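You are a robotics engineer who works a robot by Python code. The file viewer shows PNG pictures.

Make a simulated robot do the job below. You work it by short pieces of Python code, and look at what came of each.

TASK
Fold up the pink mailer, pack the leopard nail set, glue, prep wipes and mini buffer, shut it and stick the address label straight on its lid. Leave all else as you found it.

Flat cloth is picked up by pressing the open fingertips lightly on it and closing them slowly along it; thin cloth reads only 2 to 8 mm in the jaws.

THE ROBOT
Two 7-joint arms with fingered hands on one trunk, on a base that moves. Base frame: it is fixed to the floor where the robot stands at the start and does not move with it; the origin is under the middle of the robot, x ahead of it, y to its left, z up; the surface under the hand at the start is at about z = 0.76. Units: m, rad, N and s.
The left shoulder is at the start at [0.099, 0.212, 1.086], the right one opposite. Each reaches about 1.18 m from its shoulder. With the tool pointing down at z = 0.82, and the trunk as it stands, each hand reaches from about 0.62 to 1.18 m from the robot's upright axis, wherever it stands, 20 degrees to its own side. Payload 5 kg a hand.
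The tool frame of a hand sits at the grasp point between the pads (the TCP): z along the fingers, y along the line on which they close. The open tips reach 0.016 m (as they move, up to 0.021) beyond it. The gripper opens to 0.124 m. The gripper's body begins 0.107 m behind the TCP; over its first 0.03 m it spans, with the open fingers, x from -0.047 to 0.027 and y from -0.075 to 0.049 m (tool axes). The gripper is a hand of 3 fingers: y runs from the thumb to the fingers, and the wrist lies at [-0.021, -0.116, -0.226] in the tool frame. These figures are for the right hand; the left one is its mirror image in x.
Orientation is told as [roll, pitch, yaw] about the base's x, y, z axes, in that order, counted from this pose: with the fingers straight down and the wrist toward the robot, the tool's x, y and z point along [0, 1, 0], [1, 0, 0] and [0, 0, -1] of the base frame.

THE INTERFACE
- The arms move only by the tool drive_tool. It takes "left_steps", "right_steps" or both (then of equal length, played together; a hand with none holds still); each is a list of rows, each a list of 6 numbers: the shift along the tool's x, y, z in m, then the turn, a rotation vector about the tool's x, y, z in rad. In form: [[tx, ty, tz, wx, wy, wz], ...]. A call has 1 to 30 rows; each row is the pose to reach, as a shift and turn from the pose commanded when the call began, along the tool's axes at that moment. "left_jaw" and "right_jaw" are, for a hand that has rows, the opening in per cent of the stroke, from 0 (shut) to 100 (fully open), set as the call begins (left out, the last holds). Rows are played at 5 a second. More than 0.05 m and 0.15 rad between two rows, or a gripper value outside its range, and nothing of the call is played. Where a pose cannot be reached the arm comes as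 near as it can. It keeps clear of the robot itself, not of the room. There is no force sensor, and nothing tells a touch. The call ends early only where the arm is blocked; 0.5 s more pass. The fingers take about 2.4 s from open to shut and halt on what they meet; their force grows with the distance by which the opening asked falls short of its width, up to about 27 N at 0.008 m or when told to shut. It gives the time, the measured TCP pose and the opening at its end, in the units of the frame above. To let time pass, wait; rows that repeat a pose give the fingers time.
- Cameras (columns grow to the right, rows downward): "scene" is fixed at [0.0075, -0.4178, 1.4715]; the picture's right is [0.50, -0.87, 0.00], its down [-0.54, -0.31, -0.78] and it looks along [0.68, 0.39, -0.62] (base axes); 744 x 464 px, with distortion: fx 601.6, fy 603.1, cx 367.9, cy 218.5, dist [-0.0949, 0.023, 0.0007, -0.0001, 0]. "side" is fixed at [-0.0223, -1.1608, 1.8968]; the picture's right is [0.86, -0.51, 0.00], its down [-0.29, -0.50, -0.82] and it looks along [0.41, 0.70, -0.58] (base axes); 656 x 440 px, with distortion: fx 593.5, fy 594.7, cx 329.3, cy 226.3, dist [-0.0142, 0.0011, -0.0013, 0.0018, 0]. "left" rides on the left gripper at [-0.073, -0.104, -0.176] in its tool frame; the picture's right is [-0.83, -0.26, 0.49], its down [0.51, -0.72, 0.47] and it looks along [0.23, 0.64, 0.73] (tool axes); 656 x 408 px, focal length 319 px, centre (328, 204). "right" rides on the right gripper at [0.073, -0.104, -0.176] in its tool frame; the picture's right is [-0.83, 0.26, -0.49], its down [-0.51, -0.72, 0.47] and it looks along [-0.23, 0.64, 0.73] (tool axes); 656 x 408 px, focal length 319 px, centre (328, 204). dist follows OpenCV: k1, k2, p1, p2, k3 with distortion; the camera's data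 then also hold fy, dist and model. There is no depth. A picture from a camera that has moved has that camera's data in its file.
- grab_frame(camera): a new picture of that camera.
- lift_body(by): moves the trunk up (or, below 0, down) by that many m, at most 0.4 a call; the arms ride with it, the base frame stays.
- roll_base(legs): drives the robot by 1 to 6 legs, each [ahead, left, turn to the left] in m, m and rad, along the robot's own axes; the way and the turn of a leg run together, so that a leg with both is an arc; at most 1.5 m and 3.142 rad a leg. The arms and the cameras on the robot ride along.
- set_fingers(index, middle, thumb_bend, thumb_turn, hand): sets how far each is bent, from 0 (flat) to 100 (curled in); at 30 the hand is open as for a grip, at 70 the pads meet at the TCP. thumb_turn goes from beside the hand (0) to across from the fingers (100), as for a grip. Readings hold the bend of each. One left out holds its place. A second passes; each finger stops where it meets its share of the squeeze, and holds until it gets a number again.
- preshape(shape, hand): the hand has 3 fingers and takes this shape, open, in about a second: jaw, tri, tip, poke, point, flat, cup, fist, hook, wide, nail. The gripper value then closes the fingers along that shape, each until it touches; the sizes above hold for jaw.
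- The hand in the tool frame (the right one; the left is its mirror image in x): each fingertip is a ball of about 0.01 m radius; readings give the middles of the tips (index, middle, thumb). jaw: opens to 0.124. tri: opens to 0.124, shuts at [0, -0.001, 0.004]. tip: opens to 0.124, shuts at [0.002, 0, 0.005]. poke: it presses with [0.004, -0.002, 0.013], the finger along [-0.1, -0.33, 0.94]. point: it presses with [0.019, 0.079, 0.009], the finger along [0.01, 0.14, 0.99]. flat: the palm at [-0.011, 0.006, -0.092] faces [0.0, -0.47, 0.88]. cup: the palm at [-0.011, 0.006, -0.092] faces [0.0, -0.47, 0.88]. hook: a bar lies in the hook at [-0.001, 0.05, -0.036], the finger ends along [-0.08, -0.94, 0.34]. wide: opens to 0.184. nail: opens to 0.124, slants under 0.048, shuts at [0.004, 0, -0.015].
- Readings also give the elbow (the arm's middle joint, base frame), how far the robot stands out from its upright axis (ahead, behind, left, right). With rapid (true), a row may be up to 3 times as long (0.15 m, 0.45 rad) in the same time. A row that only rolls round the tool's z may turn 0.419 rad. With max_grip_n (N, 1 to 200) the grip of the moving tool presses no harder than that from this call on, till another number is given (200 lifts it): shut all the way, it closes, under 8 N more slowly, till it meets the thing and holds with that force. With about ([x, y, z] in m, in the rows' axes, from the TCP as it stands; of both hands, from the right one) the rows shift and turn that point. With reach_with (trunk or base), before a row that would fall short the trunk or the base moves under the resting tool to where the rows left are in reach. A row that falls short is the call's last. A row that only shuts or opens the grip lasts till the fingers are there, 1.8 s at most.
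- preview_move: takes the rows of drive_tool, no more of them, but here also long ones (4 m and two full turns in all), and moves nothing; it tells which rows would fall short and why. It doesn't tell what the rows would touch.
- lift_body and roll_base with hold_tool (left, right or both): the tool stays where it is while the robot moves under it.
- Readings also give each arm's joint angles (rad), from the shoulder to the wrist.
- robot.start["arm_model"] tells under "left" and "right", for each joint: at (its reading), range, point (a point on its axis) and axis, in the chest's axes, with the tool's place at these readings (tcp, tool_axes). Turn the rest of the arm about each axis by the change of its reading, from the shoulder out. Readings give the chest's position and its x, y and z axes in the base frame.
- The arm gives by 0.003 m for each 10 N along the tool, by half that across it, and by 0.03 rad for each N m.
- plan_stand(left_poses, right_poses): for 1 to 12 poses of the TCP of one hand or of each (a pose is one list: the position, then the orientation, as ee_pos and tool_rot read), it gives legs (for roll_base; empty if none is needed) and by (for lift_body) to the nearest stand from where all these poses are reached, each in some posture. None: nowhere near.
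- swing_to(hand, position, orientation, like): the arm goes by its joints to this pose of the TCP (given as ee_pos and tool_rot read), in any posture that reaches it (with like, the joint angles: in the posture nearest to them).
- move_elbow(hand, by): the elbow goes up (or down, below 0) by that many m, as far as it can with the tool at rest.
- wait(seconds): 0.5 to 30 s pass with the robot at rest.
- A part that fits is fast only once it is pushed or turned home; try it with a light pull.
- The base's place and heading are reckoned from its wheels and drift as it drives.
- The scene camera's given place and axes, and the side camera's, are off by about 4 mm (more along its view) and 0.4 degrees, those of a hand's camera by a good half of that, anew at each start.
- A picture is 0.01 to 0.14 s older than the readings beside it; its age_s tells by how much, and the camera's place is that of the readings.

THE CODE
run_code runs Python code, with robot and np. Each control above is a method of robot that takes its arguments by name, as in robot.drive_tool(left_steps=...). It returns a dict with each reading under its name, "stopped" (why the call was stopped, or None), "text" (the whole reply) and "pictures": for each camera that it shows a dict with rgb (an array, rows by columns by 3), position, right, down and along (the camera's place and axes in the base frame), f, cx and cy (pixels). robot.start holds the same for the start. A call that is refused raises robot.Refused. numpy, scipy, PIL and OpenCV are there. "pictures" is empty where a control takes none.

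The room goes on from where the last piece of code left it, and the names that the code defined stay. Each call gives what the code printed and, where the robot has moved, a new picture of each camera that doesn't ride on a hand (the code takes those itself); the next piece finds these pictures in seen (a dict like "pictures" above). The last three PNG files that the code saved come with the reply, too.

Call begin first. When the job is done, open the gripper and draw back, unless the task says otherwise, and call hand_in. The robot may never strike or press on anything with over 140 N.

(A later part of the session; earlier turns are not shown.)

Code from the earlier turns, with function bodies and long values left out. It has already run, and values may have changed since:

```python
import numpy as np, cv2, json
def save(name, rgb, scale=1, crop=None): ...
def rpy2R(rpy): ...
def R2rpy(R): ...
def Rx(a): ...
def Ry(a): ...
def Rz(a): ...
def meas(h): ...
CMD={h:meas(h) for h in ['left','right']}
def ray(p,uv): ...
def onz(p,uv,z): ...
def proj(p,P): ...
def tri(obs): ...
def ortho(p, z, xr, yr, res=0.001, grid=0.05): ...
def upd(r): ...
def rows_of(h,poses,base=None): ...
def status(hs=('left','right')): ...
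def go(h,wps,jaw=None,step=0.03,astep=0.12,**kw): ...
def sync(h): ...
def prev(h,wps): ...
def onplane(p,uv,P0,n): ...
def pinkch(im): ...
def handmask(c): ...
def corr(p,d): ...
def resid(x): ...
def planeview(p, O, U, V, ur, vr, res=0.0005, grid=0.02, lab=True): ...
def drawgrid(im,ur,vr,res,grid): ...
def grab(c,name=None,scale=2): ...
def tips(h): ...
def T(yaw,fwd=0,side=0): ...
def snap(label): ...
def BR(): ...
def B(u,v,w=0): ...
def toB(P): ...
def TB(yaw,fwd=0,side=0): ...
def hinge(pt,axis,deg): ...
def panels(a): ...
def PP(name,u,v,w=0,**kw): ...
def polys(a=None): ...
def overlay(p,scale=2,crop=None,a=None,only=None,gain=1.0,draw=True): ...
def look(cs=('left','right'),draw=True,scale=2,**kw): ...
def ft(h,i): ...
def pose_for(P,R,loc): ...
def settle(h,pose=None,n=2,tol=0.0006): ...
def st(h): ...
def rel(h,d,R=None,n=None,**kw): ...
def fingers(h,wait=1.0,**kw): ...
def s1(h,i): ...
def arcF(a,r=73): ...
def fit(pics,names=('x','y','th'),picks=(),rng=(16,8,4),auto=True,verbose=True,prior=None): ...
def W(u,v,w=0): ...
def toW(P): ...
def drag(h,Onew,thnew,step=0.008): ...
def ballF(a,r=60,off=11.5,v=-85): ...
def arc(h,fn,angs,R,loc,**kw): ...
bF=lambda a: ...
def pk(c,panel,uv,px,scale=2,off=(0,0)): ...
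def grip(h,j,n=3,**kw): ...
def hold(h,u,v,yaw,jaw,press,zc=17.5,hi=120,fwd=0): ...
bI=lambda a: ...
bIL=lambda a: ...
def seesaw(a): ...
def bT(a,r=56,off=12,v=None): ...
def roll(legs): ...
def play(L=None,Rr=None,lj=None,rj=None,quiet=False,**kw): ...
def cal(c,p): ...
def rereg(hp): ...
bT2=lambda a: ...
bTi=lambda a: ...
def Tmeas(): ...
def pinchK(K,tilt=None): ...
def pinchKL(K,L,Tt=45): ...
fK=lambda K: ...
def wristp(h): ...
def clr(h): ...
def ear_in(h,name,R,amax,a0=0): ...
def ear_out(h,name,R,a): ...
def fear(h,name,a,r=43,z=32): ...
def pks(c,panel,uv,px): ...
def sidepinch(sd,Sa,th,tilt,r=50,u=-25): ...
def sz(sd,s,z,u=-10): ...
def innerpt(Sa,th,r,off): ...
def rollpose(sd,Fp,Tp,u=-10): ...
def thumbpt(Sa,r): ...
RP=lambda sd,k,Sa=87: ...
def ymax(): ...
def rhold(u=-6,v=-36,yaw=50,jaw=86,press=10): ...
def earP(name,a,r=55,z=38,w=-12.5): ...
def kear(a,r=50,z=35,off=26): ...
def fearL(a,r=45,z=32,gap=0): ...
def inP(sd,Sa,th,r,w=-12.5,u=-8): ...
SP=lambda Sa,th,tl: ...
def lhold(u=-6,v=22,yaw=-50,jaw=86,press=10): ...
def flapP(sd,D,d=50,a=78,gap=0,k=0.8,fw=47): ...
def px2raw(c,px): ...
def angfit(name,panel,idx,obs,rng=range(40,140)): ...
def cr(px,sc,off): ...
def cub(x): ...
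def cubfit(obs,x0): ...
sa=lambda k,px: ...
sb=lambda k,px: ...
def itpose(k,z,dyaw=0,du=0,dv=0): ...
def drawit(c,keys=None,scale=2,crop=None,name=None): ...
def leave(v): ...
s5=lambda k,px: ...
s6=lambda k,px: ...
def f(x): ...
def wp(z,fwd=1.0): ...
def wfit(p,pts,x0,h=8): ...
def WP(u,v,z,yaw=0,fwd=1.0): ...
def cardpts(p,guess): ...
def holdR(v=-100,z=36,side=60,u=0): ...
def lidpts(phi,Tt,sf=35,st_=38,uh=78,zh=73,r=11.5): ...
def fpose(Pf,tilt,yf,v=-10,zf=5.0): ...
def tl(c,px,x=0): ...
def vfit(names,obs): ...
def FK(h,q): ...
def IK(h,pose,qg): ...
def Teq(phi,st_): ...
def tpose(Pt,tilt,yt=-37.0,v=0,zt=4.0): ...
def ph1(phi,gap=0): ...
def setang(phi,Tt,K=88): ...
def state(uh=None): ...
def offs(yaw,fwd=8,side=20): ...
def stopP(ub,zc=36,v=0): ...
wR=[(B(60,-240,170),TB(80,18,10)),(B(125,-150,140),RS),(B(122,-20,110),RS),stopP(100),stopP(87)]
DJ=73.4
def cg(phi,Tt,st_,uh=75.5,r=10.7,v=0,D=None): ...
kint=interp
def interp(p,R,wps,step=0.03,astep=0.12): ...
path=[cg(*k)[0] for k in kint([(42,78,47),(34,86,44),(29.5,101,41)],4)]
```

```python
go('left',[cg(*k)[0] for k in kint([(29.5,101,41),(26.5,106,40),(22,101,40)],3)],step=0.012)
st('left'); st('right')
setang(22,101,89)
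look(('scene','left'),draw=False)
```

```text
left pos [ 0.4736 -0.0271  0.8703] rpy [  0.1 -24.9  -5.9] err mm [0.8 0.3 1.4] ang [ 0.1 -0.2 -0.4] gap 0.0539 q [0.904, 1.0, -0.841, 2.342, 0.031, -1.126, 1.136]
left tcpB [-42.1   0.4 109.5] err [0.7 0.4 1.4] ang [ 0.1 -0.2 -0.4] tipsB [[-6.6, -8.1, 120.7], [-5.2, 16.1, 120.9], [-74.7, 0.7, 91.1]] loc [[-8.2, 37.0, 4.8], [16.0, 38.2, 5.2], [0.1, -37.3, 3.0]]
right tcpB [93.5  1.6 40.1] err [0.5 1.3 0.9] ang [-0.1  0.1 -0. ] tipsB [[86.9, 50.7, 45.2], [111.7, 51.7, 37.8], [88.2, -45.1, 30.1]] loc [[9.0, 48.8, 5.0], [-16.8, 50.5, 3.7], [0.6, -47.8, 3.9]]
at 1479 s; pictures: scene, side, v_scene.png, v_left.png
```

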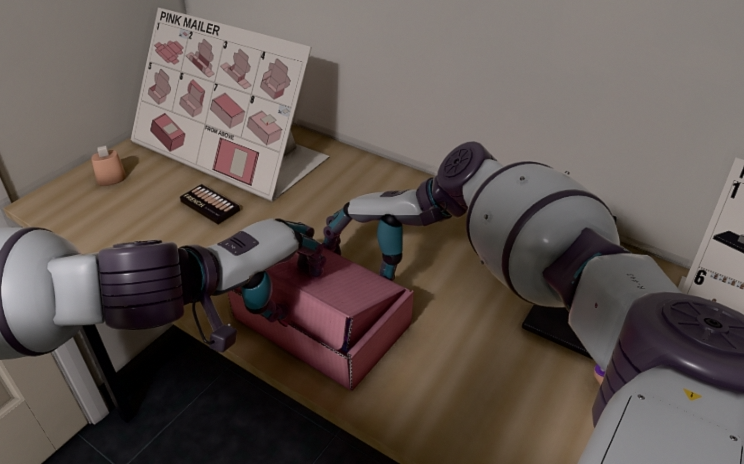

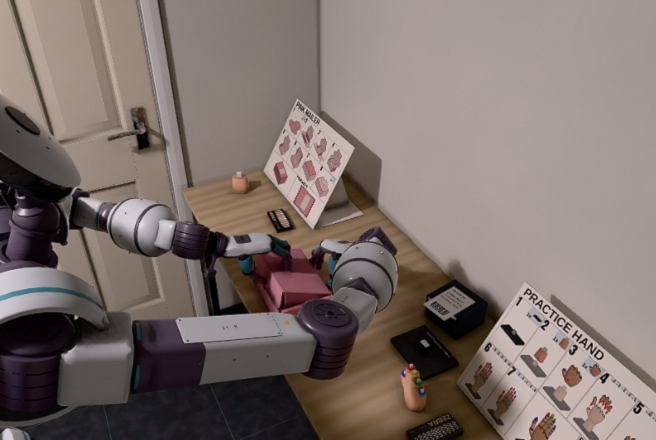

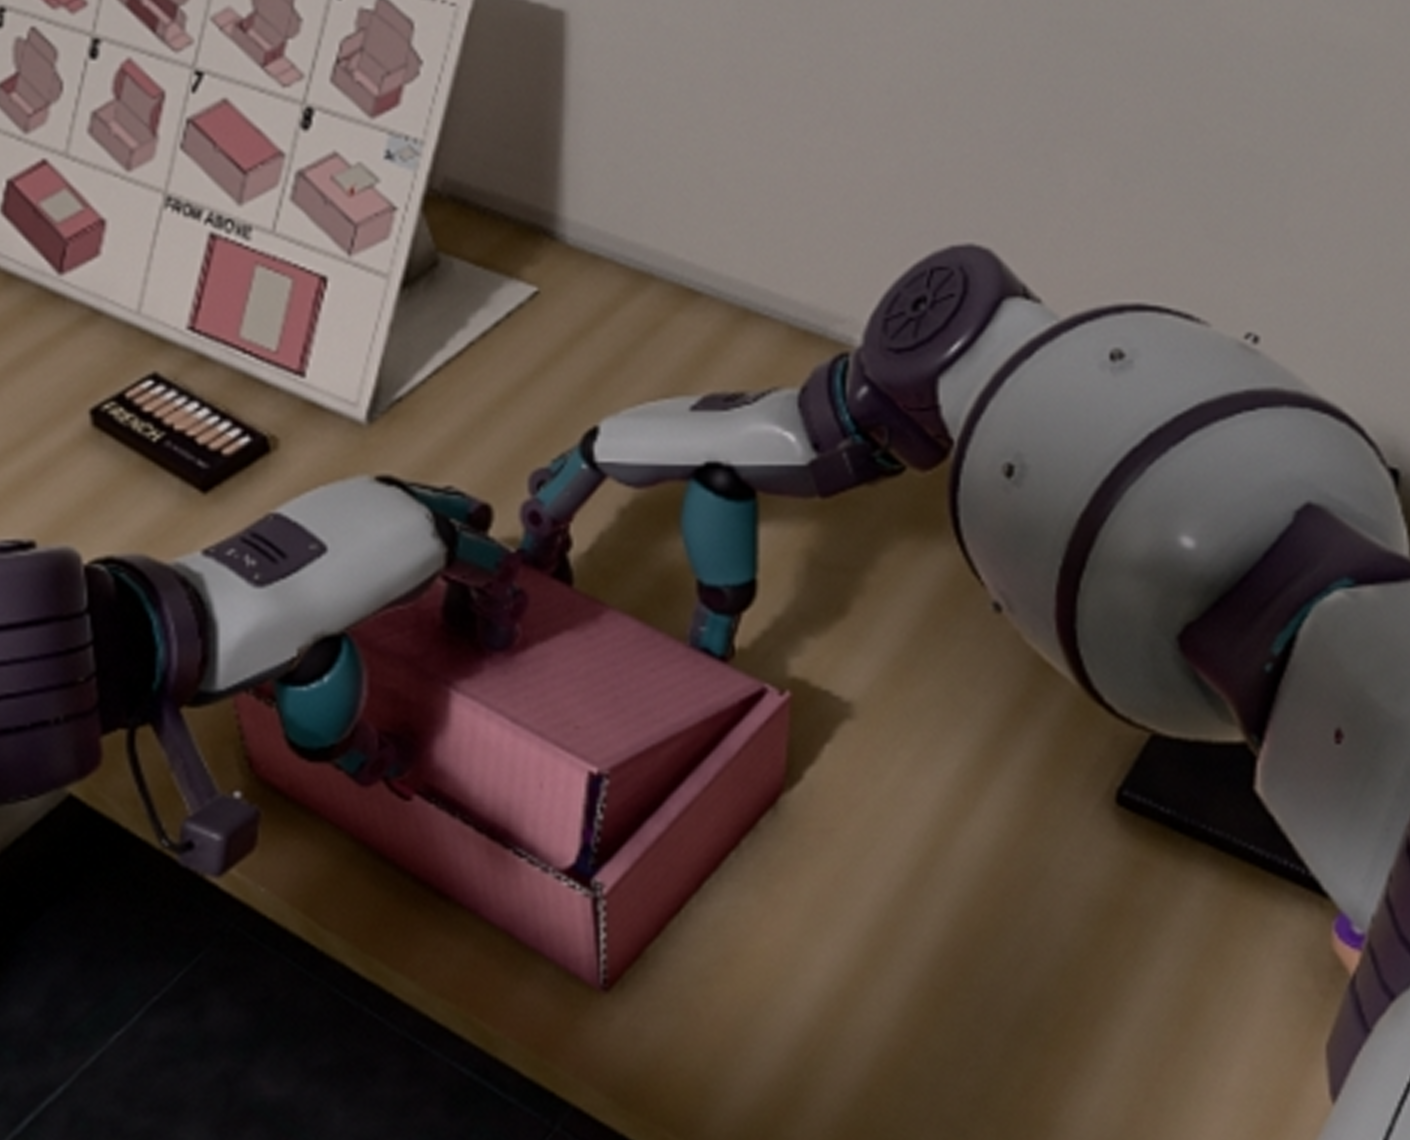

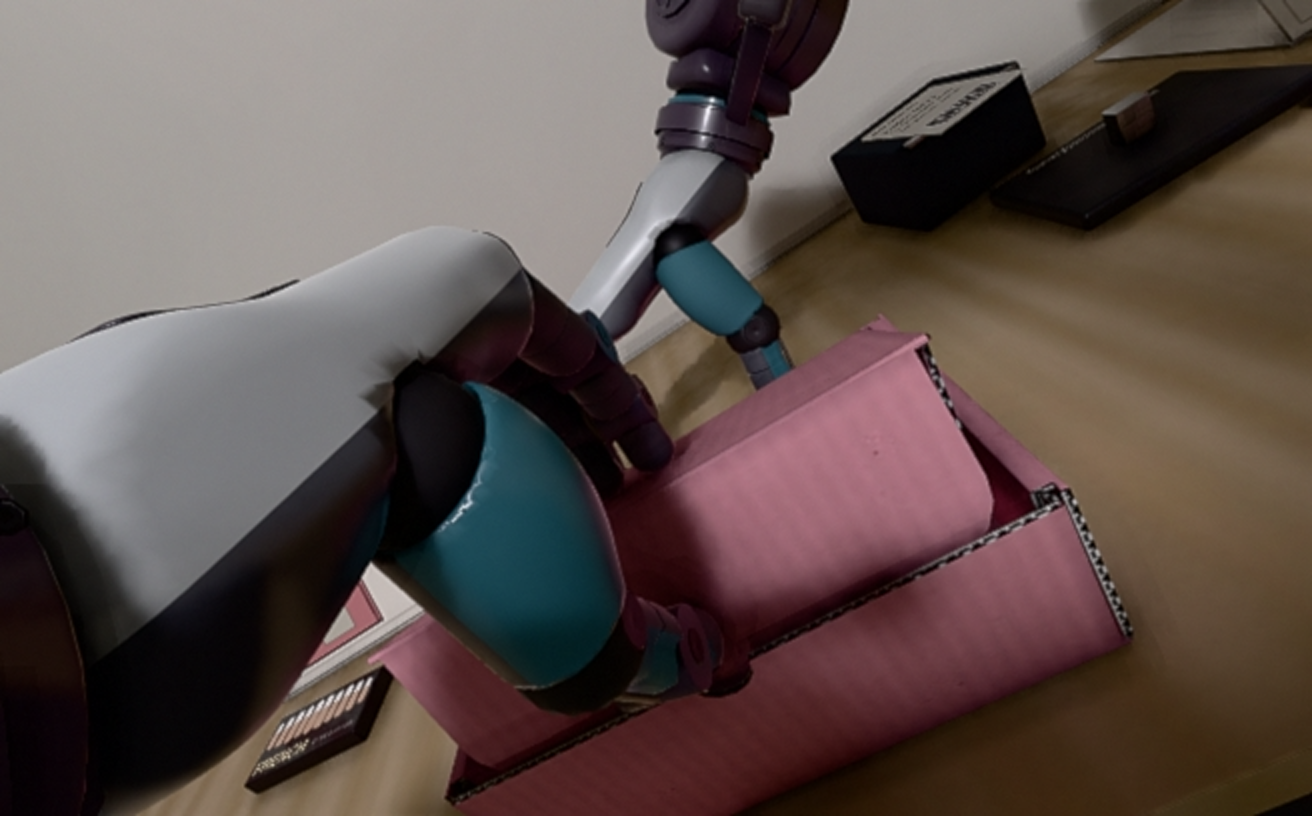

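```python
def lp(phi,tilt,sf=49,r=10.7):
    Pf=lidpts(phi,90,sf,40,75.5,73,r)[1]
    return fpose(Pf,tilt,37.0,v=0,zf=5.0)
print(np.round(toB(lp(22,24.7)[0]),1), np.round(toB(CMD['left'][0]),1))
keys=[(22,24.7),(21,14),(17,3),(12,-3),(8,-5)]
wp=[lp(*k) for k in kint(keys,2)]
print(prev('left',wp))
```

```text
[-43.8   0.  107.4] [-42.9   0.  108.1]
every row is in reach
left fingertips at the last pose, as now bent (base frame): [[0.499, -0.038, 0.857], [0.502, -0.014, 0.857], [0.426, -0.022, 0.865]]
at 1479 s; pictures: scene, side
```

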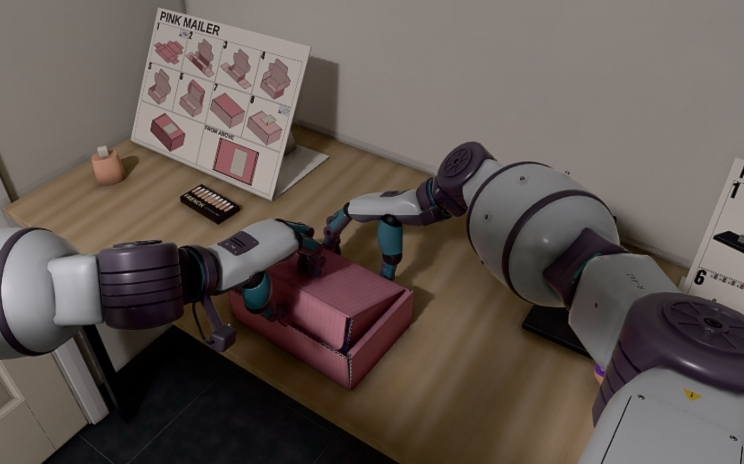

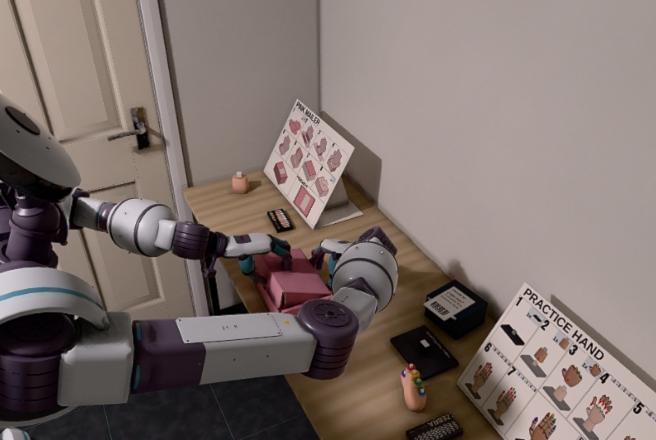

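```python
go('left',wp,step=0.012,astep=0.07)
st('left'); st('right'); print(ymax())
setang(8,90,89)
look(('scene','left'),draw=False)
```

```text
left pos [ 0.4625 -0.0263  0.8672] rpy [ 0.2  5.1 -5.8] err mm [-0.2  0.1  1.4] ang [ 0.2  0.1 -0.3] gap 0.0537 q [1.182, 0.909, -0.867, 2.199, 0.695, -1.478, 0.908]
left tcpB [-53.3   0.1 106.4] err [-0.2  0.1  1.4] ang [ 0.2  0.1 -0.3] tipsB [[-16.9, -8.3, 98.3], [-16.2, 16.0, 98.6], [-90.8, 0.5, 106.3]] loc [[-8.2, 37.0, 4.8], [16.1, 37.5, 4.5], [0.2, -37.4, 3.4]]
right tcpB [94.   2.  38.4] err [ 1.   1.8 -0.8] ang [-0.1  0.1 -0. ] tipsB [[88.8, 55.4, 43.8], [111.3, 55.8, 35.0], [88.1, -50.4, 27.9]] loc [[7.9, 53.1, 4.9], [-16.2, 53.9, 5.6], [0.9, -53.7, 3.7]]
0.451
at 1482 s; pictures: scene, side, v_scene.png, v_left.png
```

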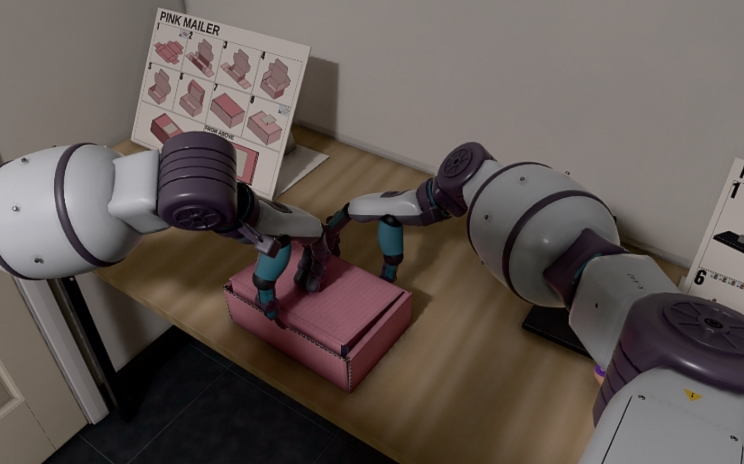

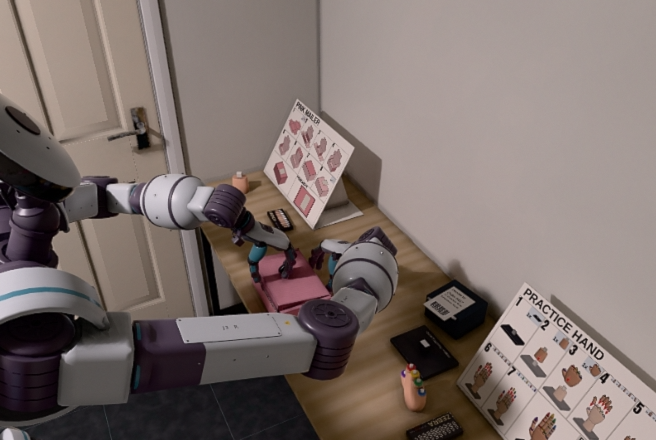

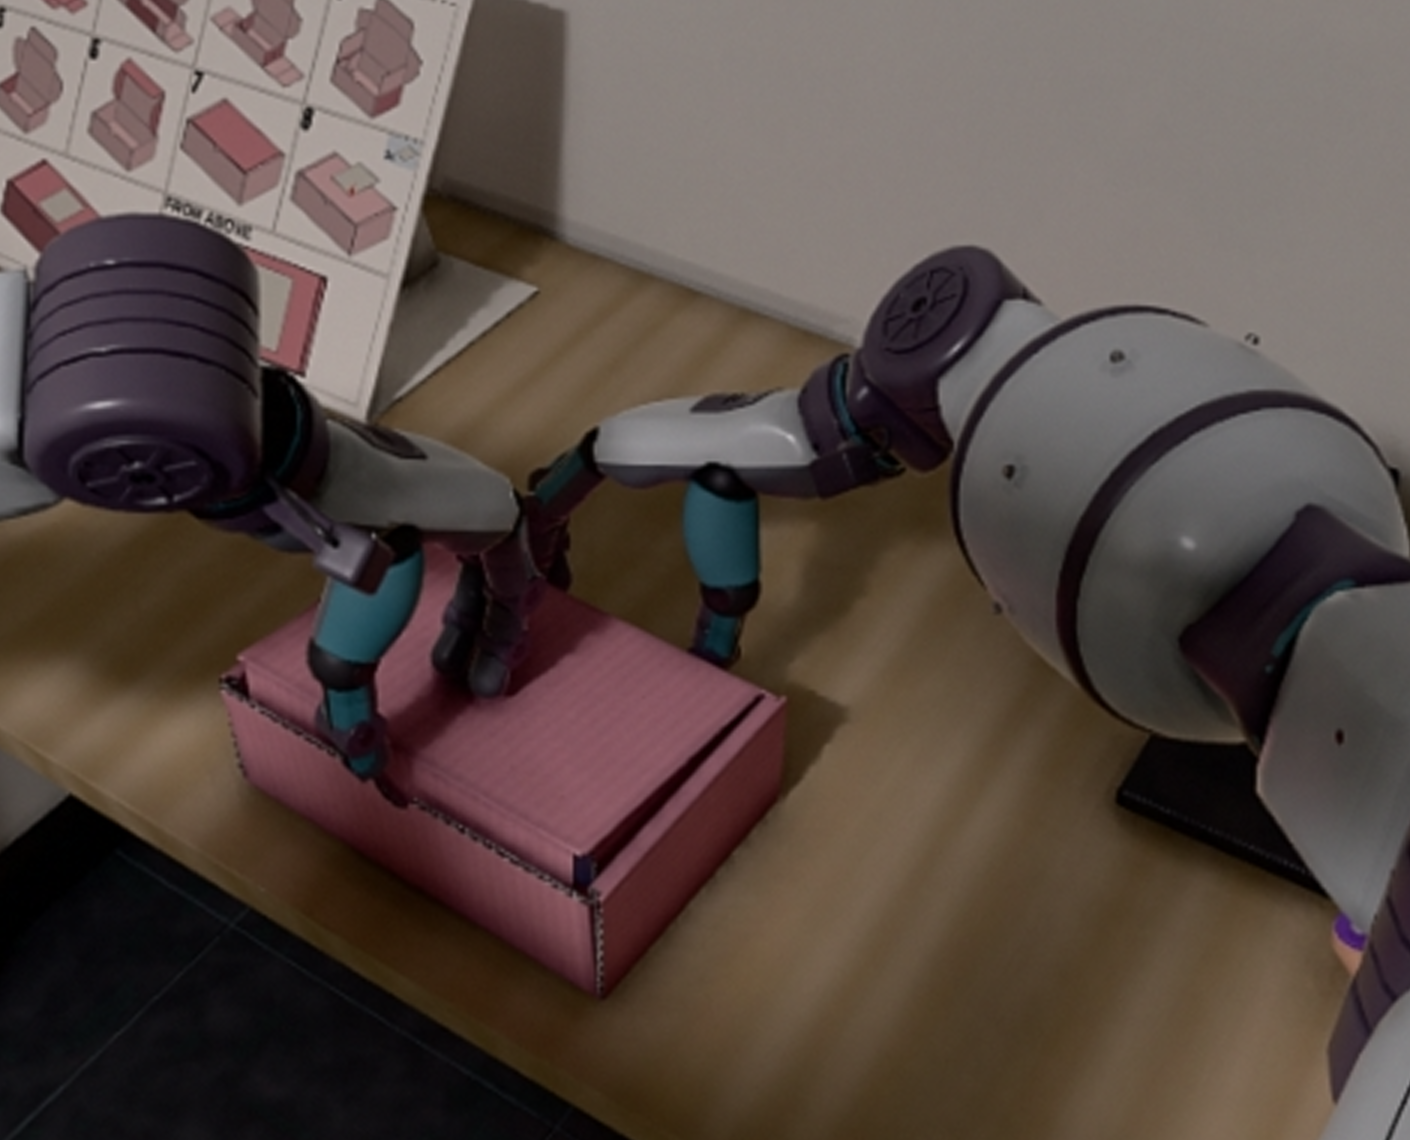

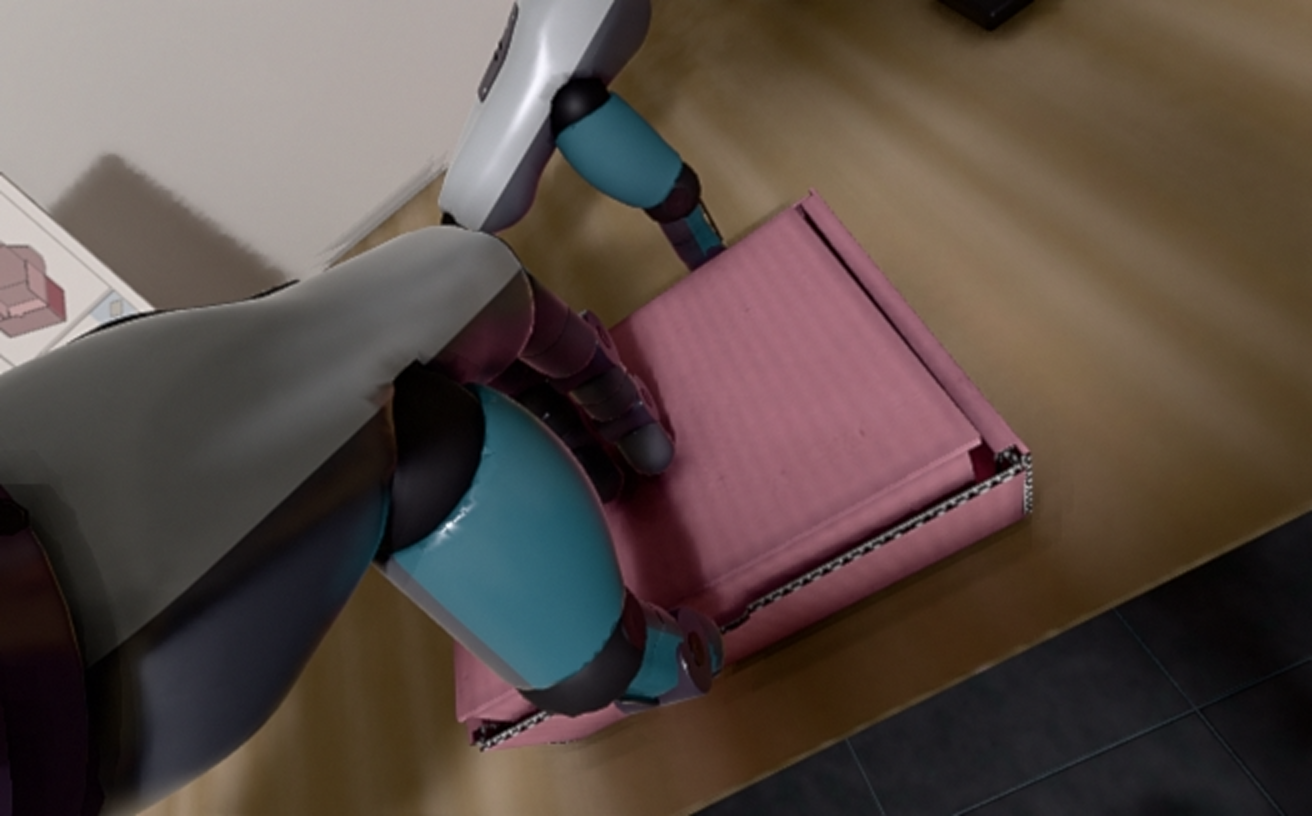

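```python
rel('left',(0,0,-12),step=0.004)
st('left')
look(('scene','left'),draw=False)
```

```text
left tcpB [-52.    0.3  94.7] err [1.  0.3 1.7] ang [ 0.1  0.1 -0.3] tipsB [[-17.3, -8.8, 86.6], [-16.1, 15.3, 86.0], [-89.5, 0.7, 94.6]] loc [[-9.0, 35.3, 5.0], [15.1, 36.4, 5.5], [0.2, -37.4, 3.4]]
at 1483 s; pictures: scene, side, v_scene.png, v_left.png
```

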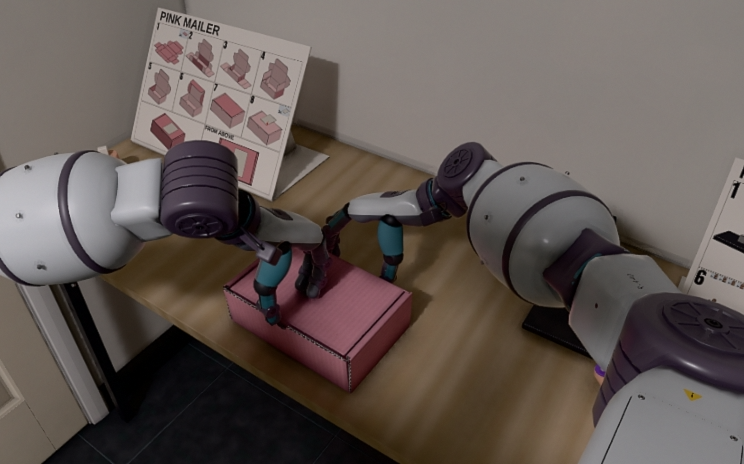

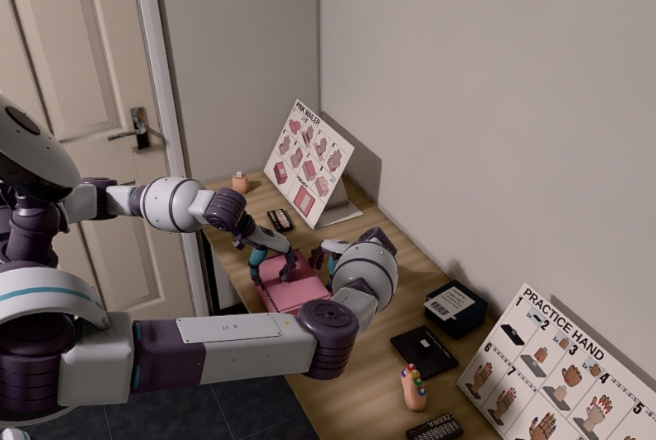

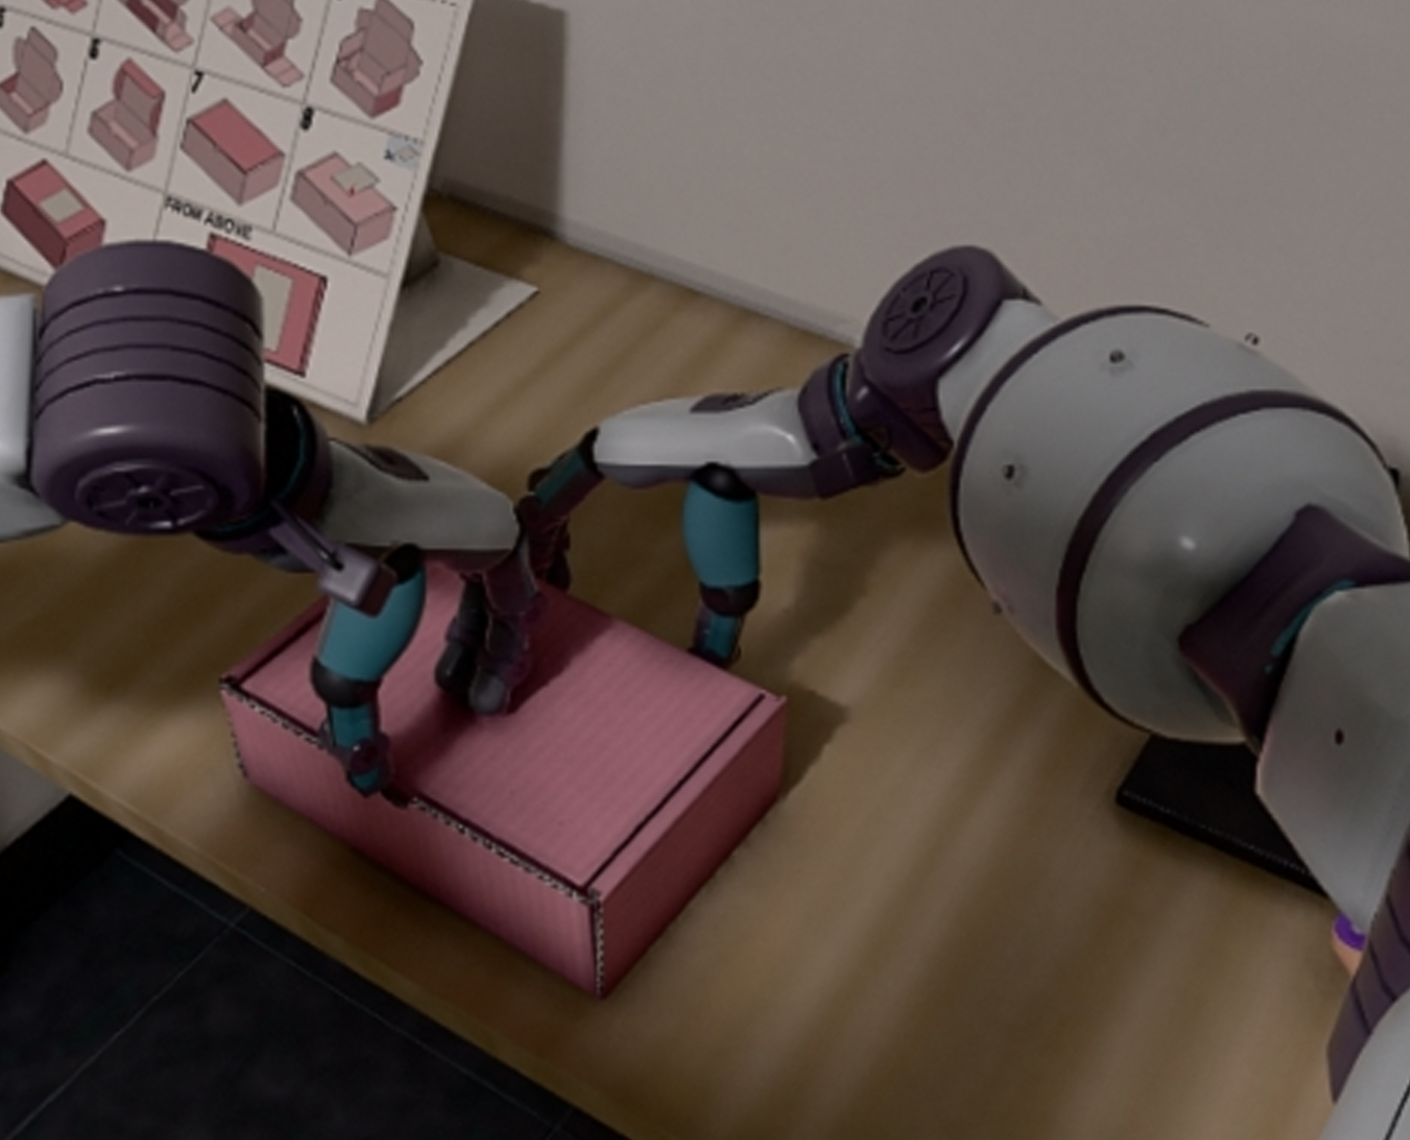

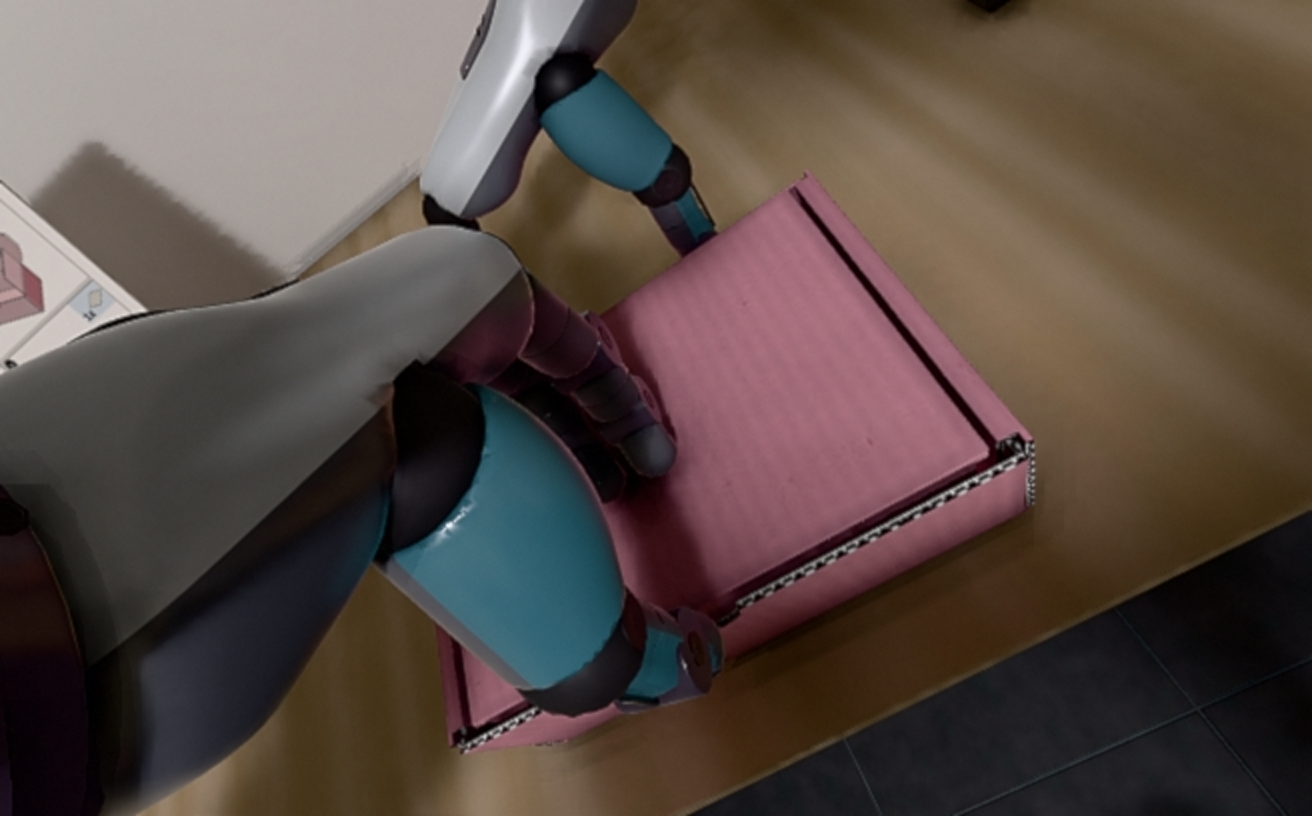

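```python
for i in range(2):
    rel('left',(0,0,-1.5),step=0.004)
look(('scene','left'),draw=False)
```

```text
at 1484 s; pictures: scene, side, v_scene.png, v_left.png
```

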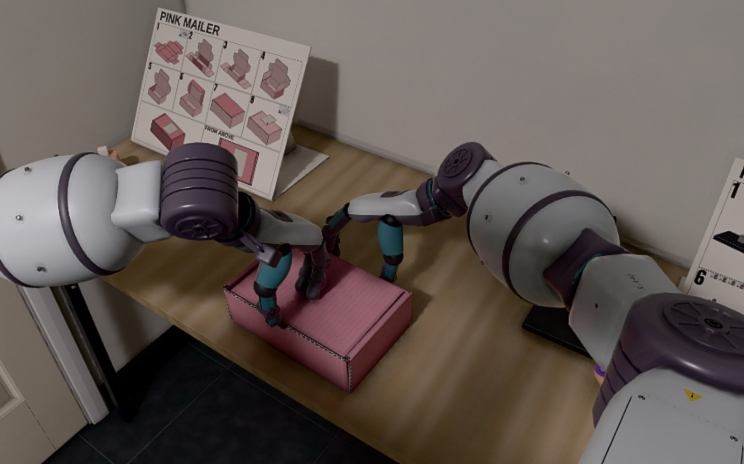

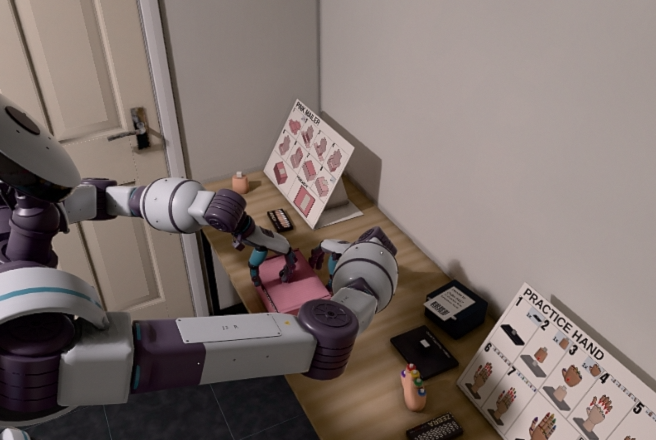

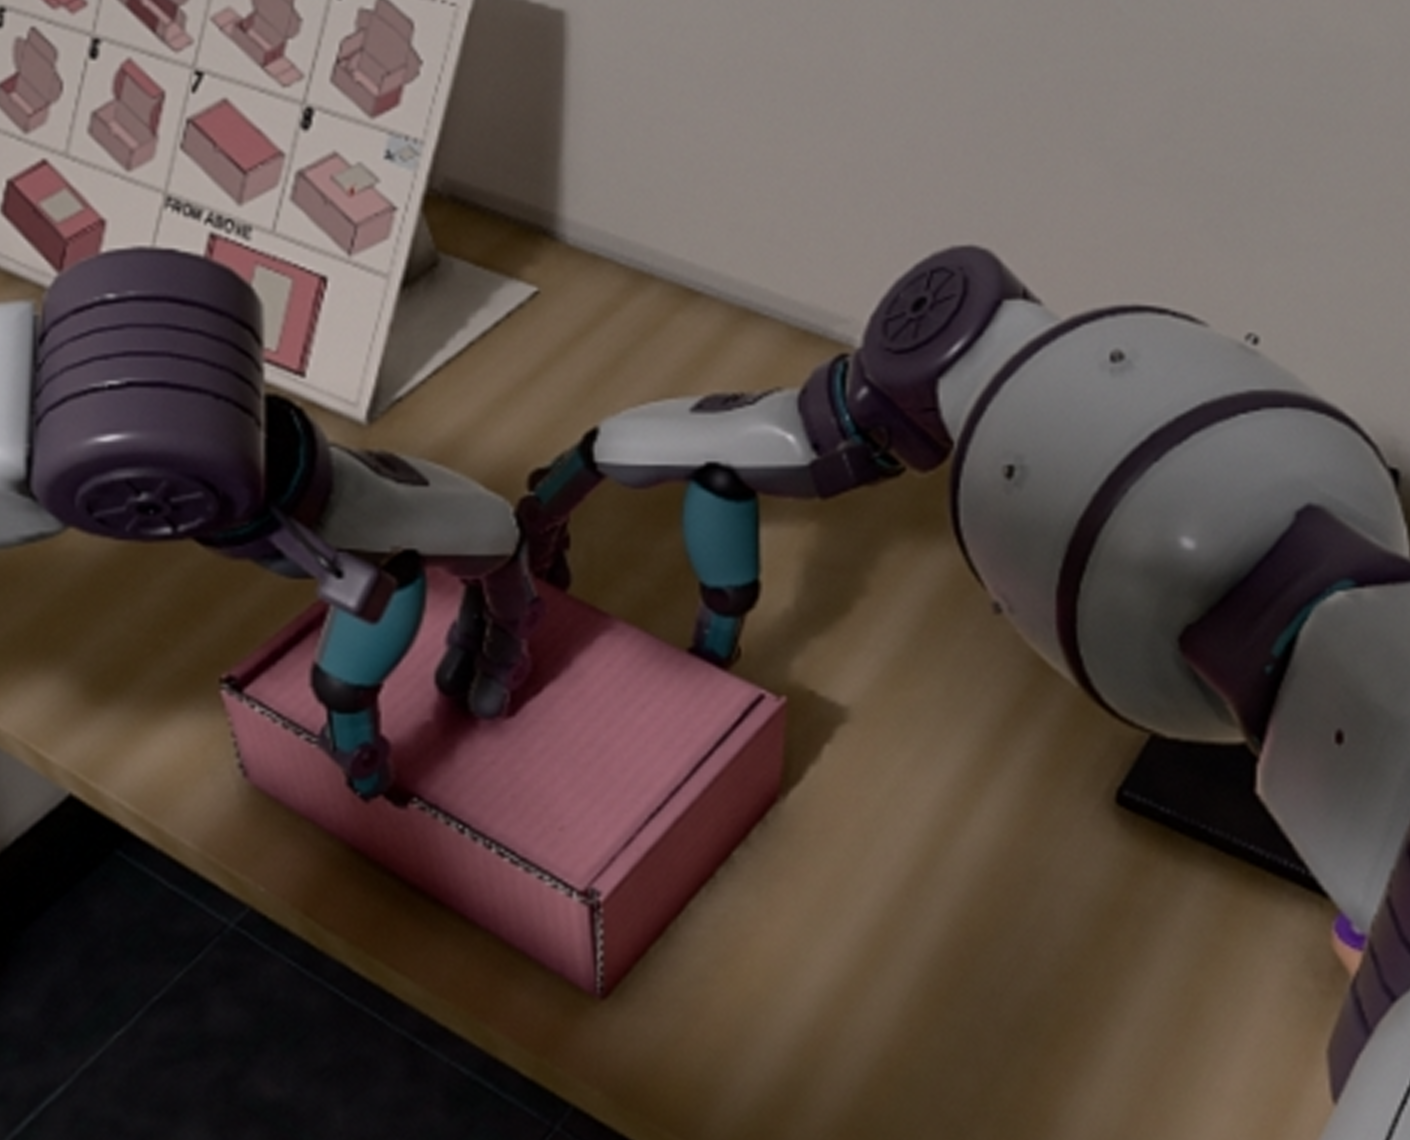

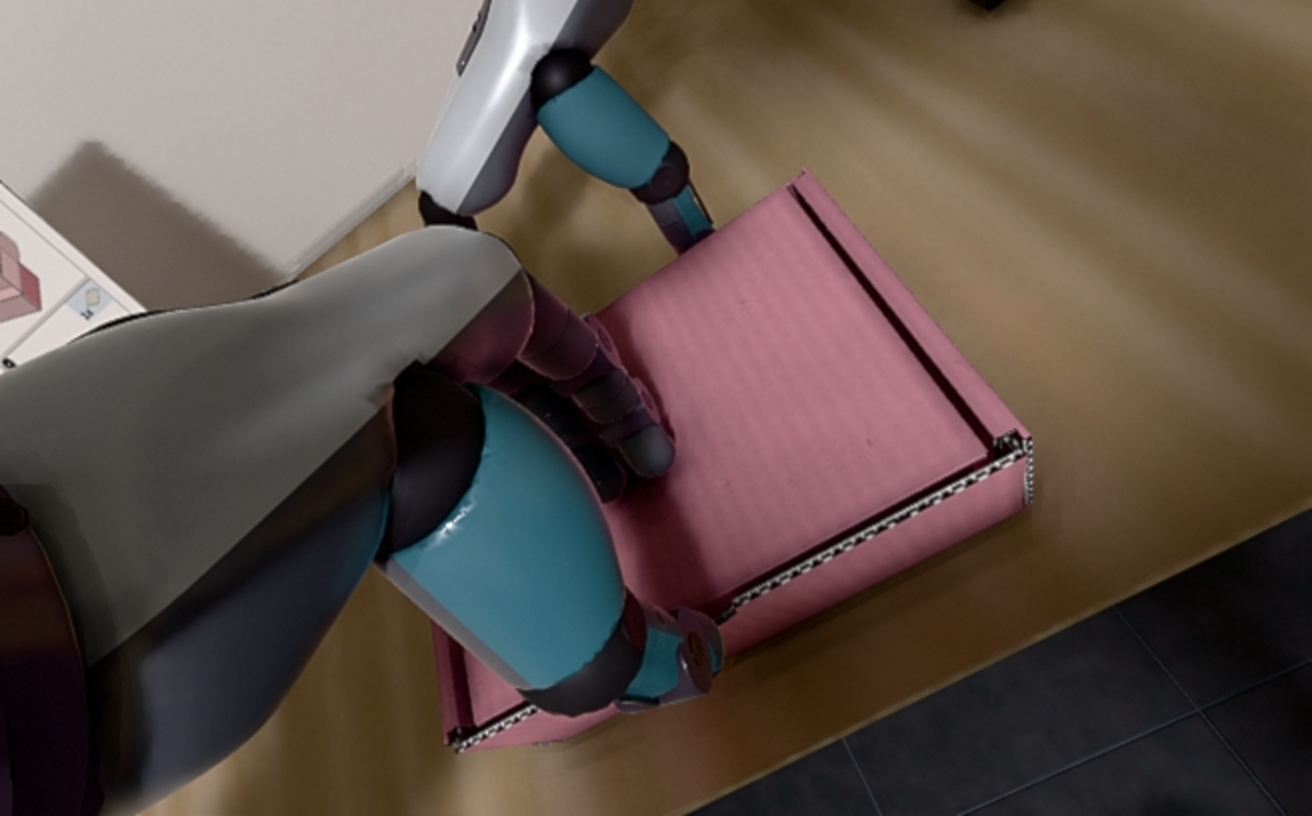

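```python
st('left'); st('right')
for w in wR: print(np.round(toB(w[0]),1))
back=[stopP(100)]+[w for w in wR[::-1][1:]]
prev('right',back)
```

```text
left tcpB [-52.    1.   93.2] err [1.  1.  3.2] ang [ 0.2 -0.  -0.3] tipsB [[-16.6, -6.7, 85.3], [-16.2, 16.0, 84.6], [-89.6, 1.4, 93.1]] loc [[-7.6, 36.0, 4.8], [15.1, 36.4, 5.5], [0.2, -37.4, 3.4]]
right tcpB [93.9  2.  38.5] err [ 0.9  1.8 -0.7] ang [-0.1  0.1 -0. ] tipsB [[88.7, 55.4, 43.9], [111.2, 55.8, 35.1], [88.0, -50.5, 28.0]] loc [[7.9, 53.1, 4.9], [-16.2, 53.9, 5.6], [0.9, -53.7, 3.7]]
[  59.9 -239.7  170. ]
[ 124.9 -149.8  140. ]
[122.  -19.8 110. ]
[105.5   0.2  39.2]
[92.5  0.2 39.2]
at 1484 s; pictures: scene, side
```

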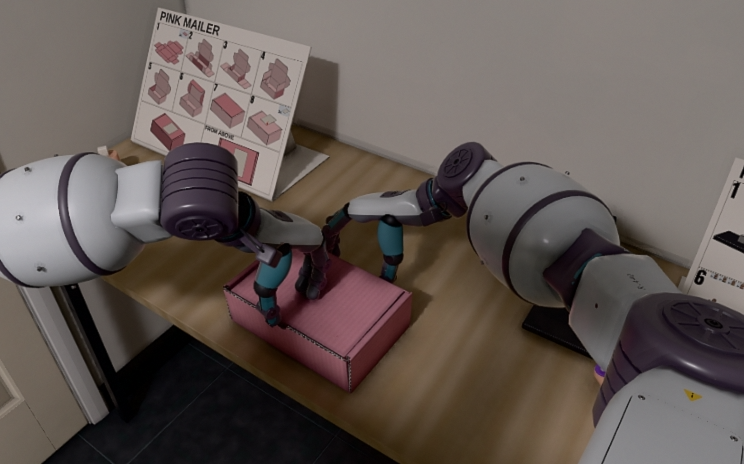

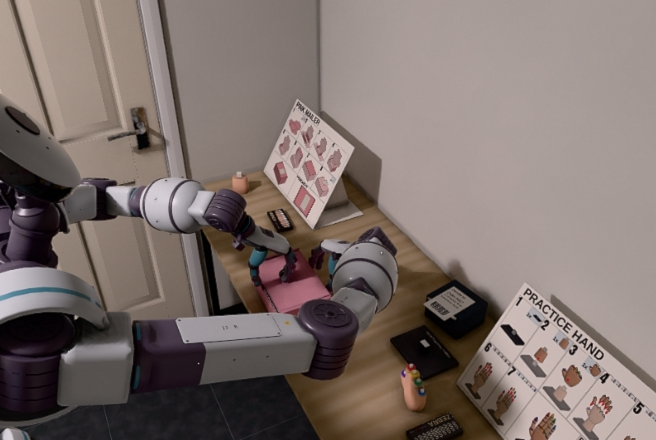

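```python
back=[wR[3],wR[2],wR[1],wR[0]]
print(prev('right',back))
go('right',back,step=0.025)
st('left'); st('right')
look(('right',),draw=False)
```

```text
every row is in reach
right fingertips at the last pose, as now bent (base frame): [[0.557, -0.224, 0.943], [0.58, -0.229, 0.939], [0.538, -0.324, 0.909]]
right pos [ 0.5518 -0.2747  0.9306] rpy [  9.9 -18.   74.3] err mm [-0.3  1.2 -0.2] ang [ 0.  -0.1 -0.2] gap 0.0855 q [1.794, 0.864, -1.492, 1.684, 2.175, -0.768, -0.813]
left tcpB [-51.5   0.9  92.8] err [1.5 0.9 2.8] ang [ 0.2 -0.1 -0.4] tipsB [[-16.2, -8.1, 84.6], [-15.6, 15.8, 84.2], [-89.1, 1.3, 92.6]] loc [[-8.8, 35.9, 5.1], [15.1, 36.4, 5.5], [0.2, -37.4, 3.4]]
right tcpB [  59.4 -238.6  169.8] err [-0.4  1.1 -0.2] ang [ 0.  -0.1 -0.2] tipsB [[60.1, -186.3, 183.0], [83.8, -188.3, 178.6], [49.1, -287.5, 149.8]] loc [[7.9, 53.1, 4.9], [-16.2, 53.9, 5.6], [0.9, -53.7, 3.7]]
at 1488 s; pictures: scene, side, v_right.png
```

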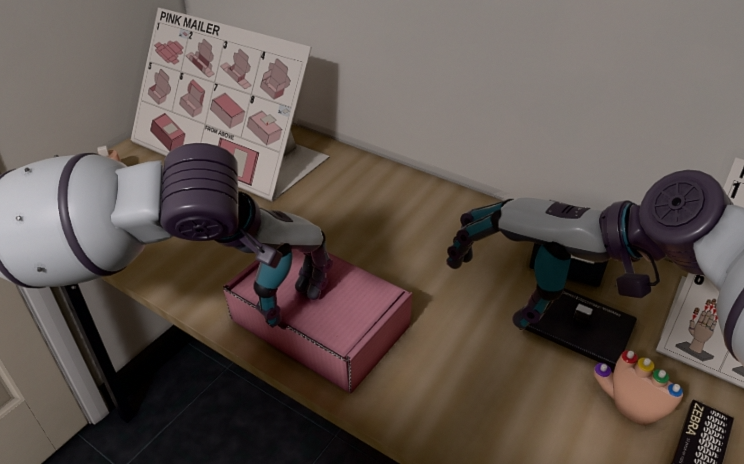

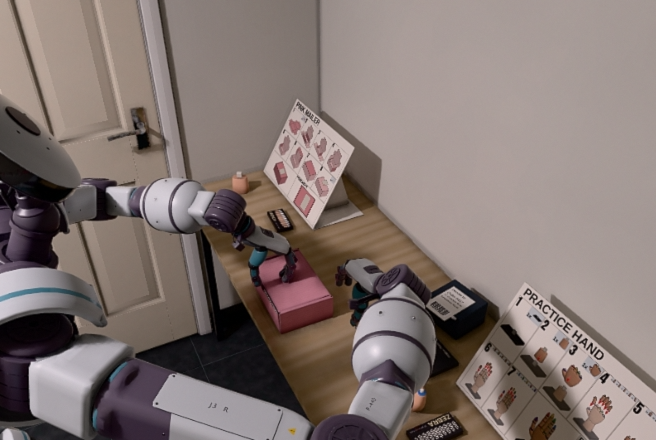

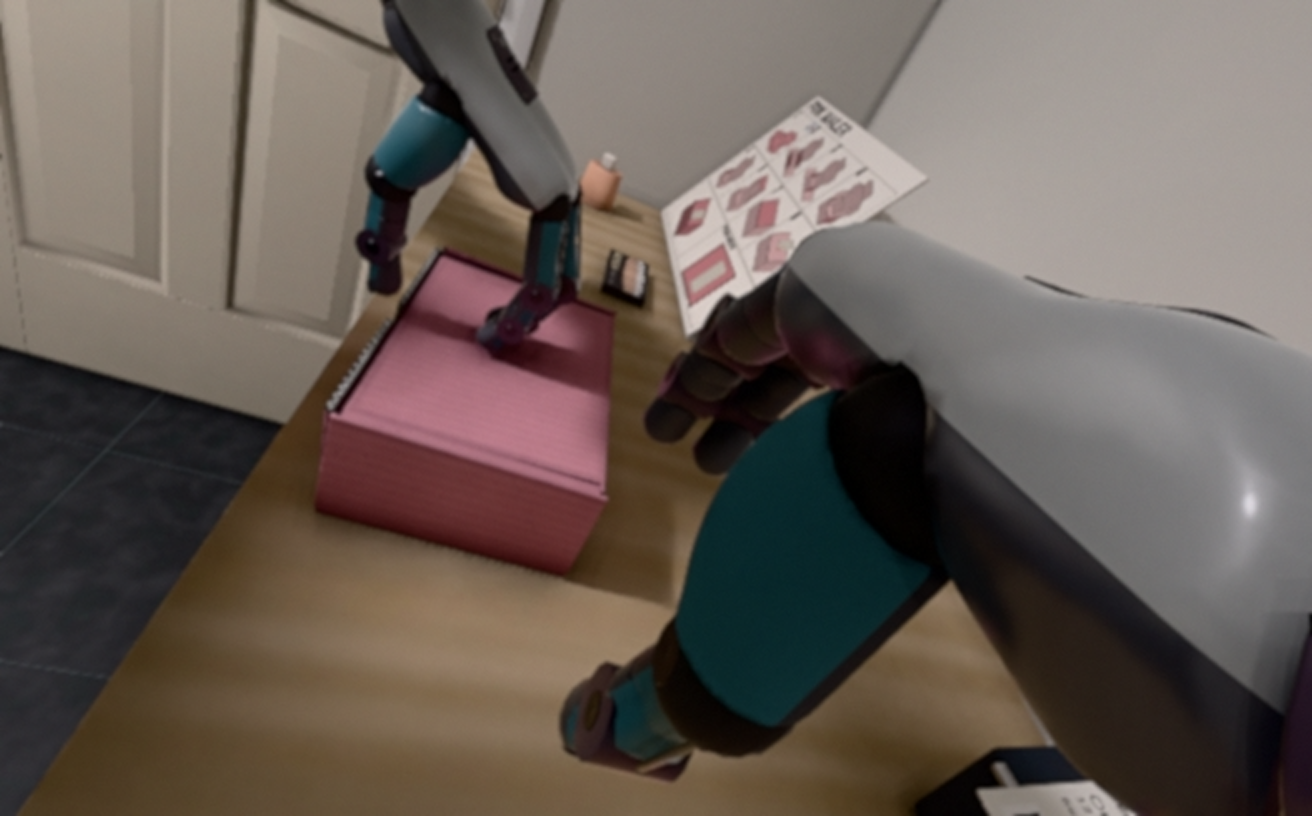

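```python
print(np.round(toW([0.85,-0.32,0.83]),1), np.round(toW([0.70,-0.40,0.92]),1), np.round(W(0,0,0),4), np.round(W(100,0,0)-W(0,0,0),4))
wp=[(np.array([0.60,-0.32,0.96]),T(40,12,5)),(np.array([0.70,-0.38,0.95]),T(0,5,0))]
print(prev('right',wp))
```

```text
[ 285.5 -280.6   69.2] [ 141.1 -370.3  159.2] [ 0.5836 -0.0212  0.7608] [ 0.0998 -0.0066  0.    ]
every row is in reach
right fingertips at the last pose, as now bent (base frame): [[0.753, -0.372, 0.948], [0.753, -0.396, 0.948], [0.646, -0.38, 0.94]]
at 1488 s; pictures: scene, side
```

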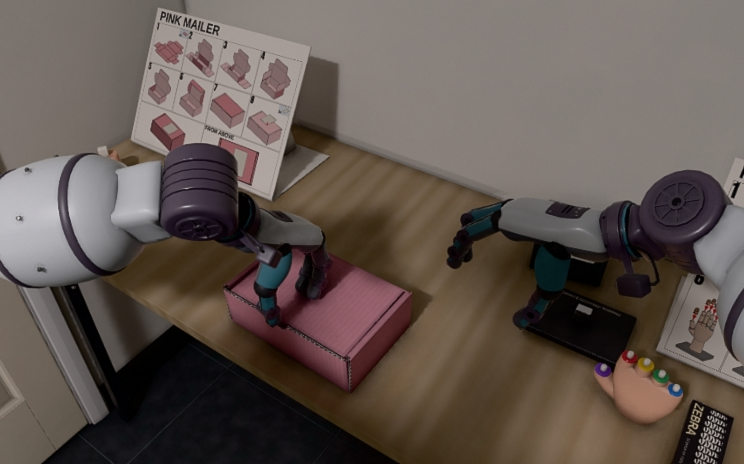

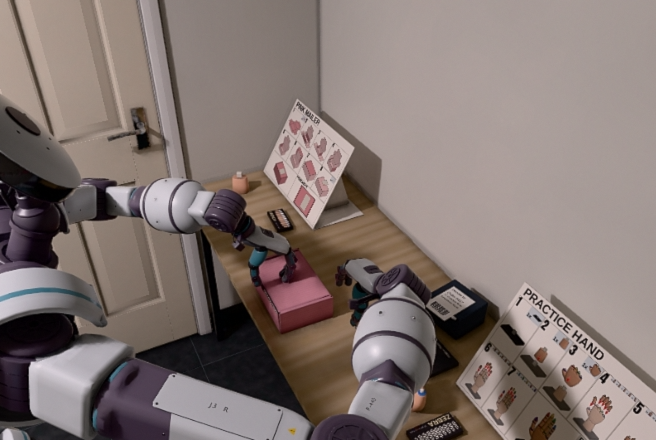

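```python
go('right',wp,step=0.03)
st('left')
PA=grab('right','labA',2)
```

```text
right pos [ 0.7    -0.3795  0.9508] rpy [ 0.3 -4.9 -0.3] err mm [0.  0.5 0.8] ang [ 0.3  0.1 -0.3] gap 0.0855 q [2.082, 0.771, -1.765, 1.705, 0.892, -1.028, 1.197]
left tcpB [-51.7   1.1  92.7] err [1.3 1.1 2.7] ang [ 0.3  0.  -0.3] tipsB [[-16.5, -7.8, 84.4], [-15.6, 17.5, 85.1], [-89.3, 1.5, 92.6]] loc [[-8.8, 35.9, 5.1], [16.5, 36.6, 4.5], [0.2, -37.4, 3.4]]
at 1491 s; pictures: scene, side, labA.png
```

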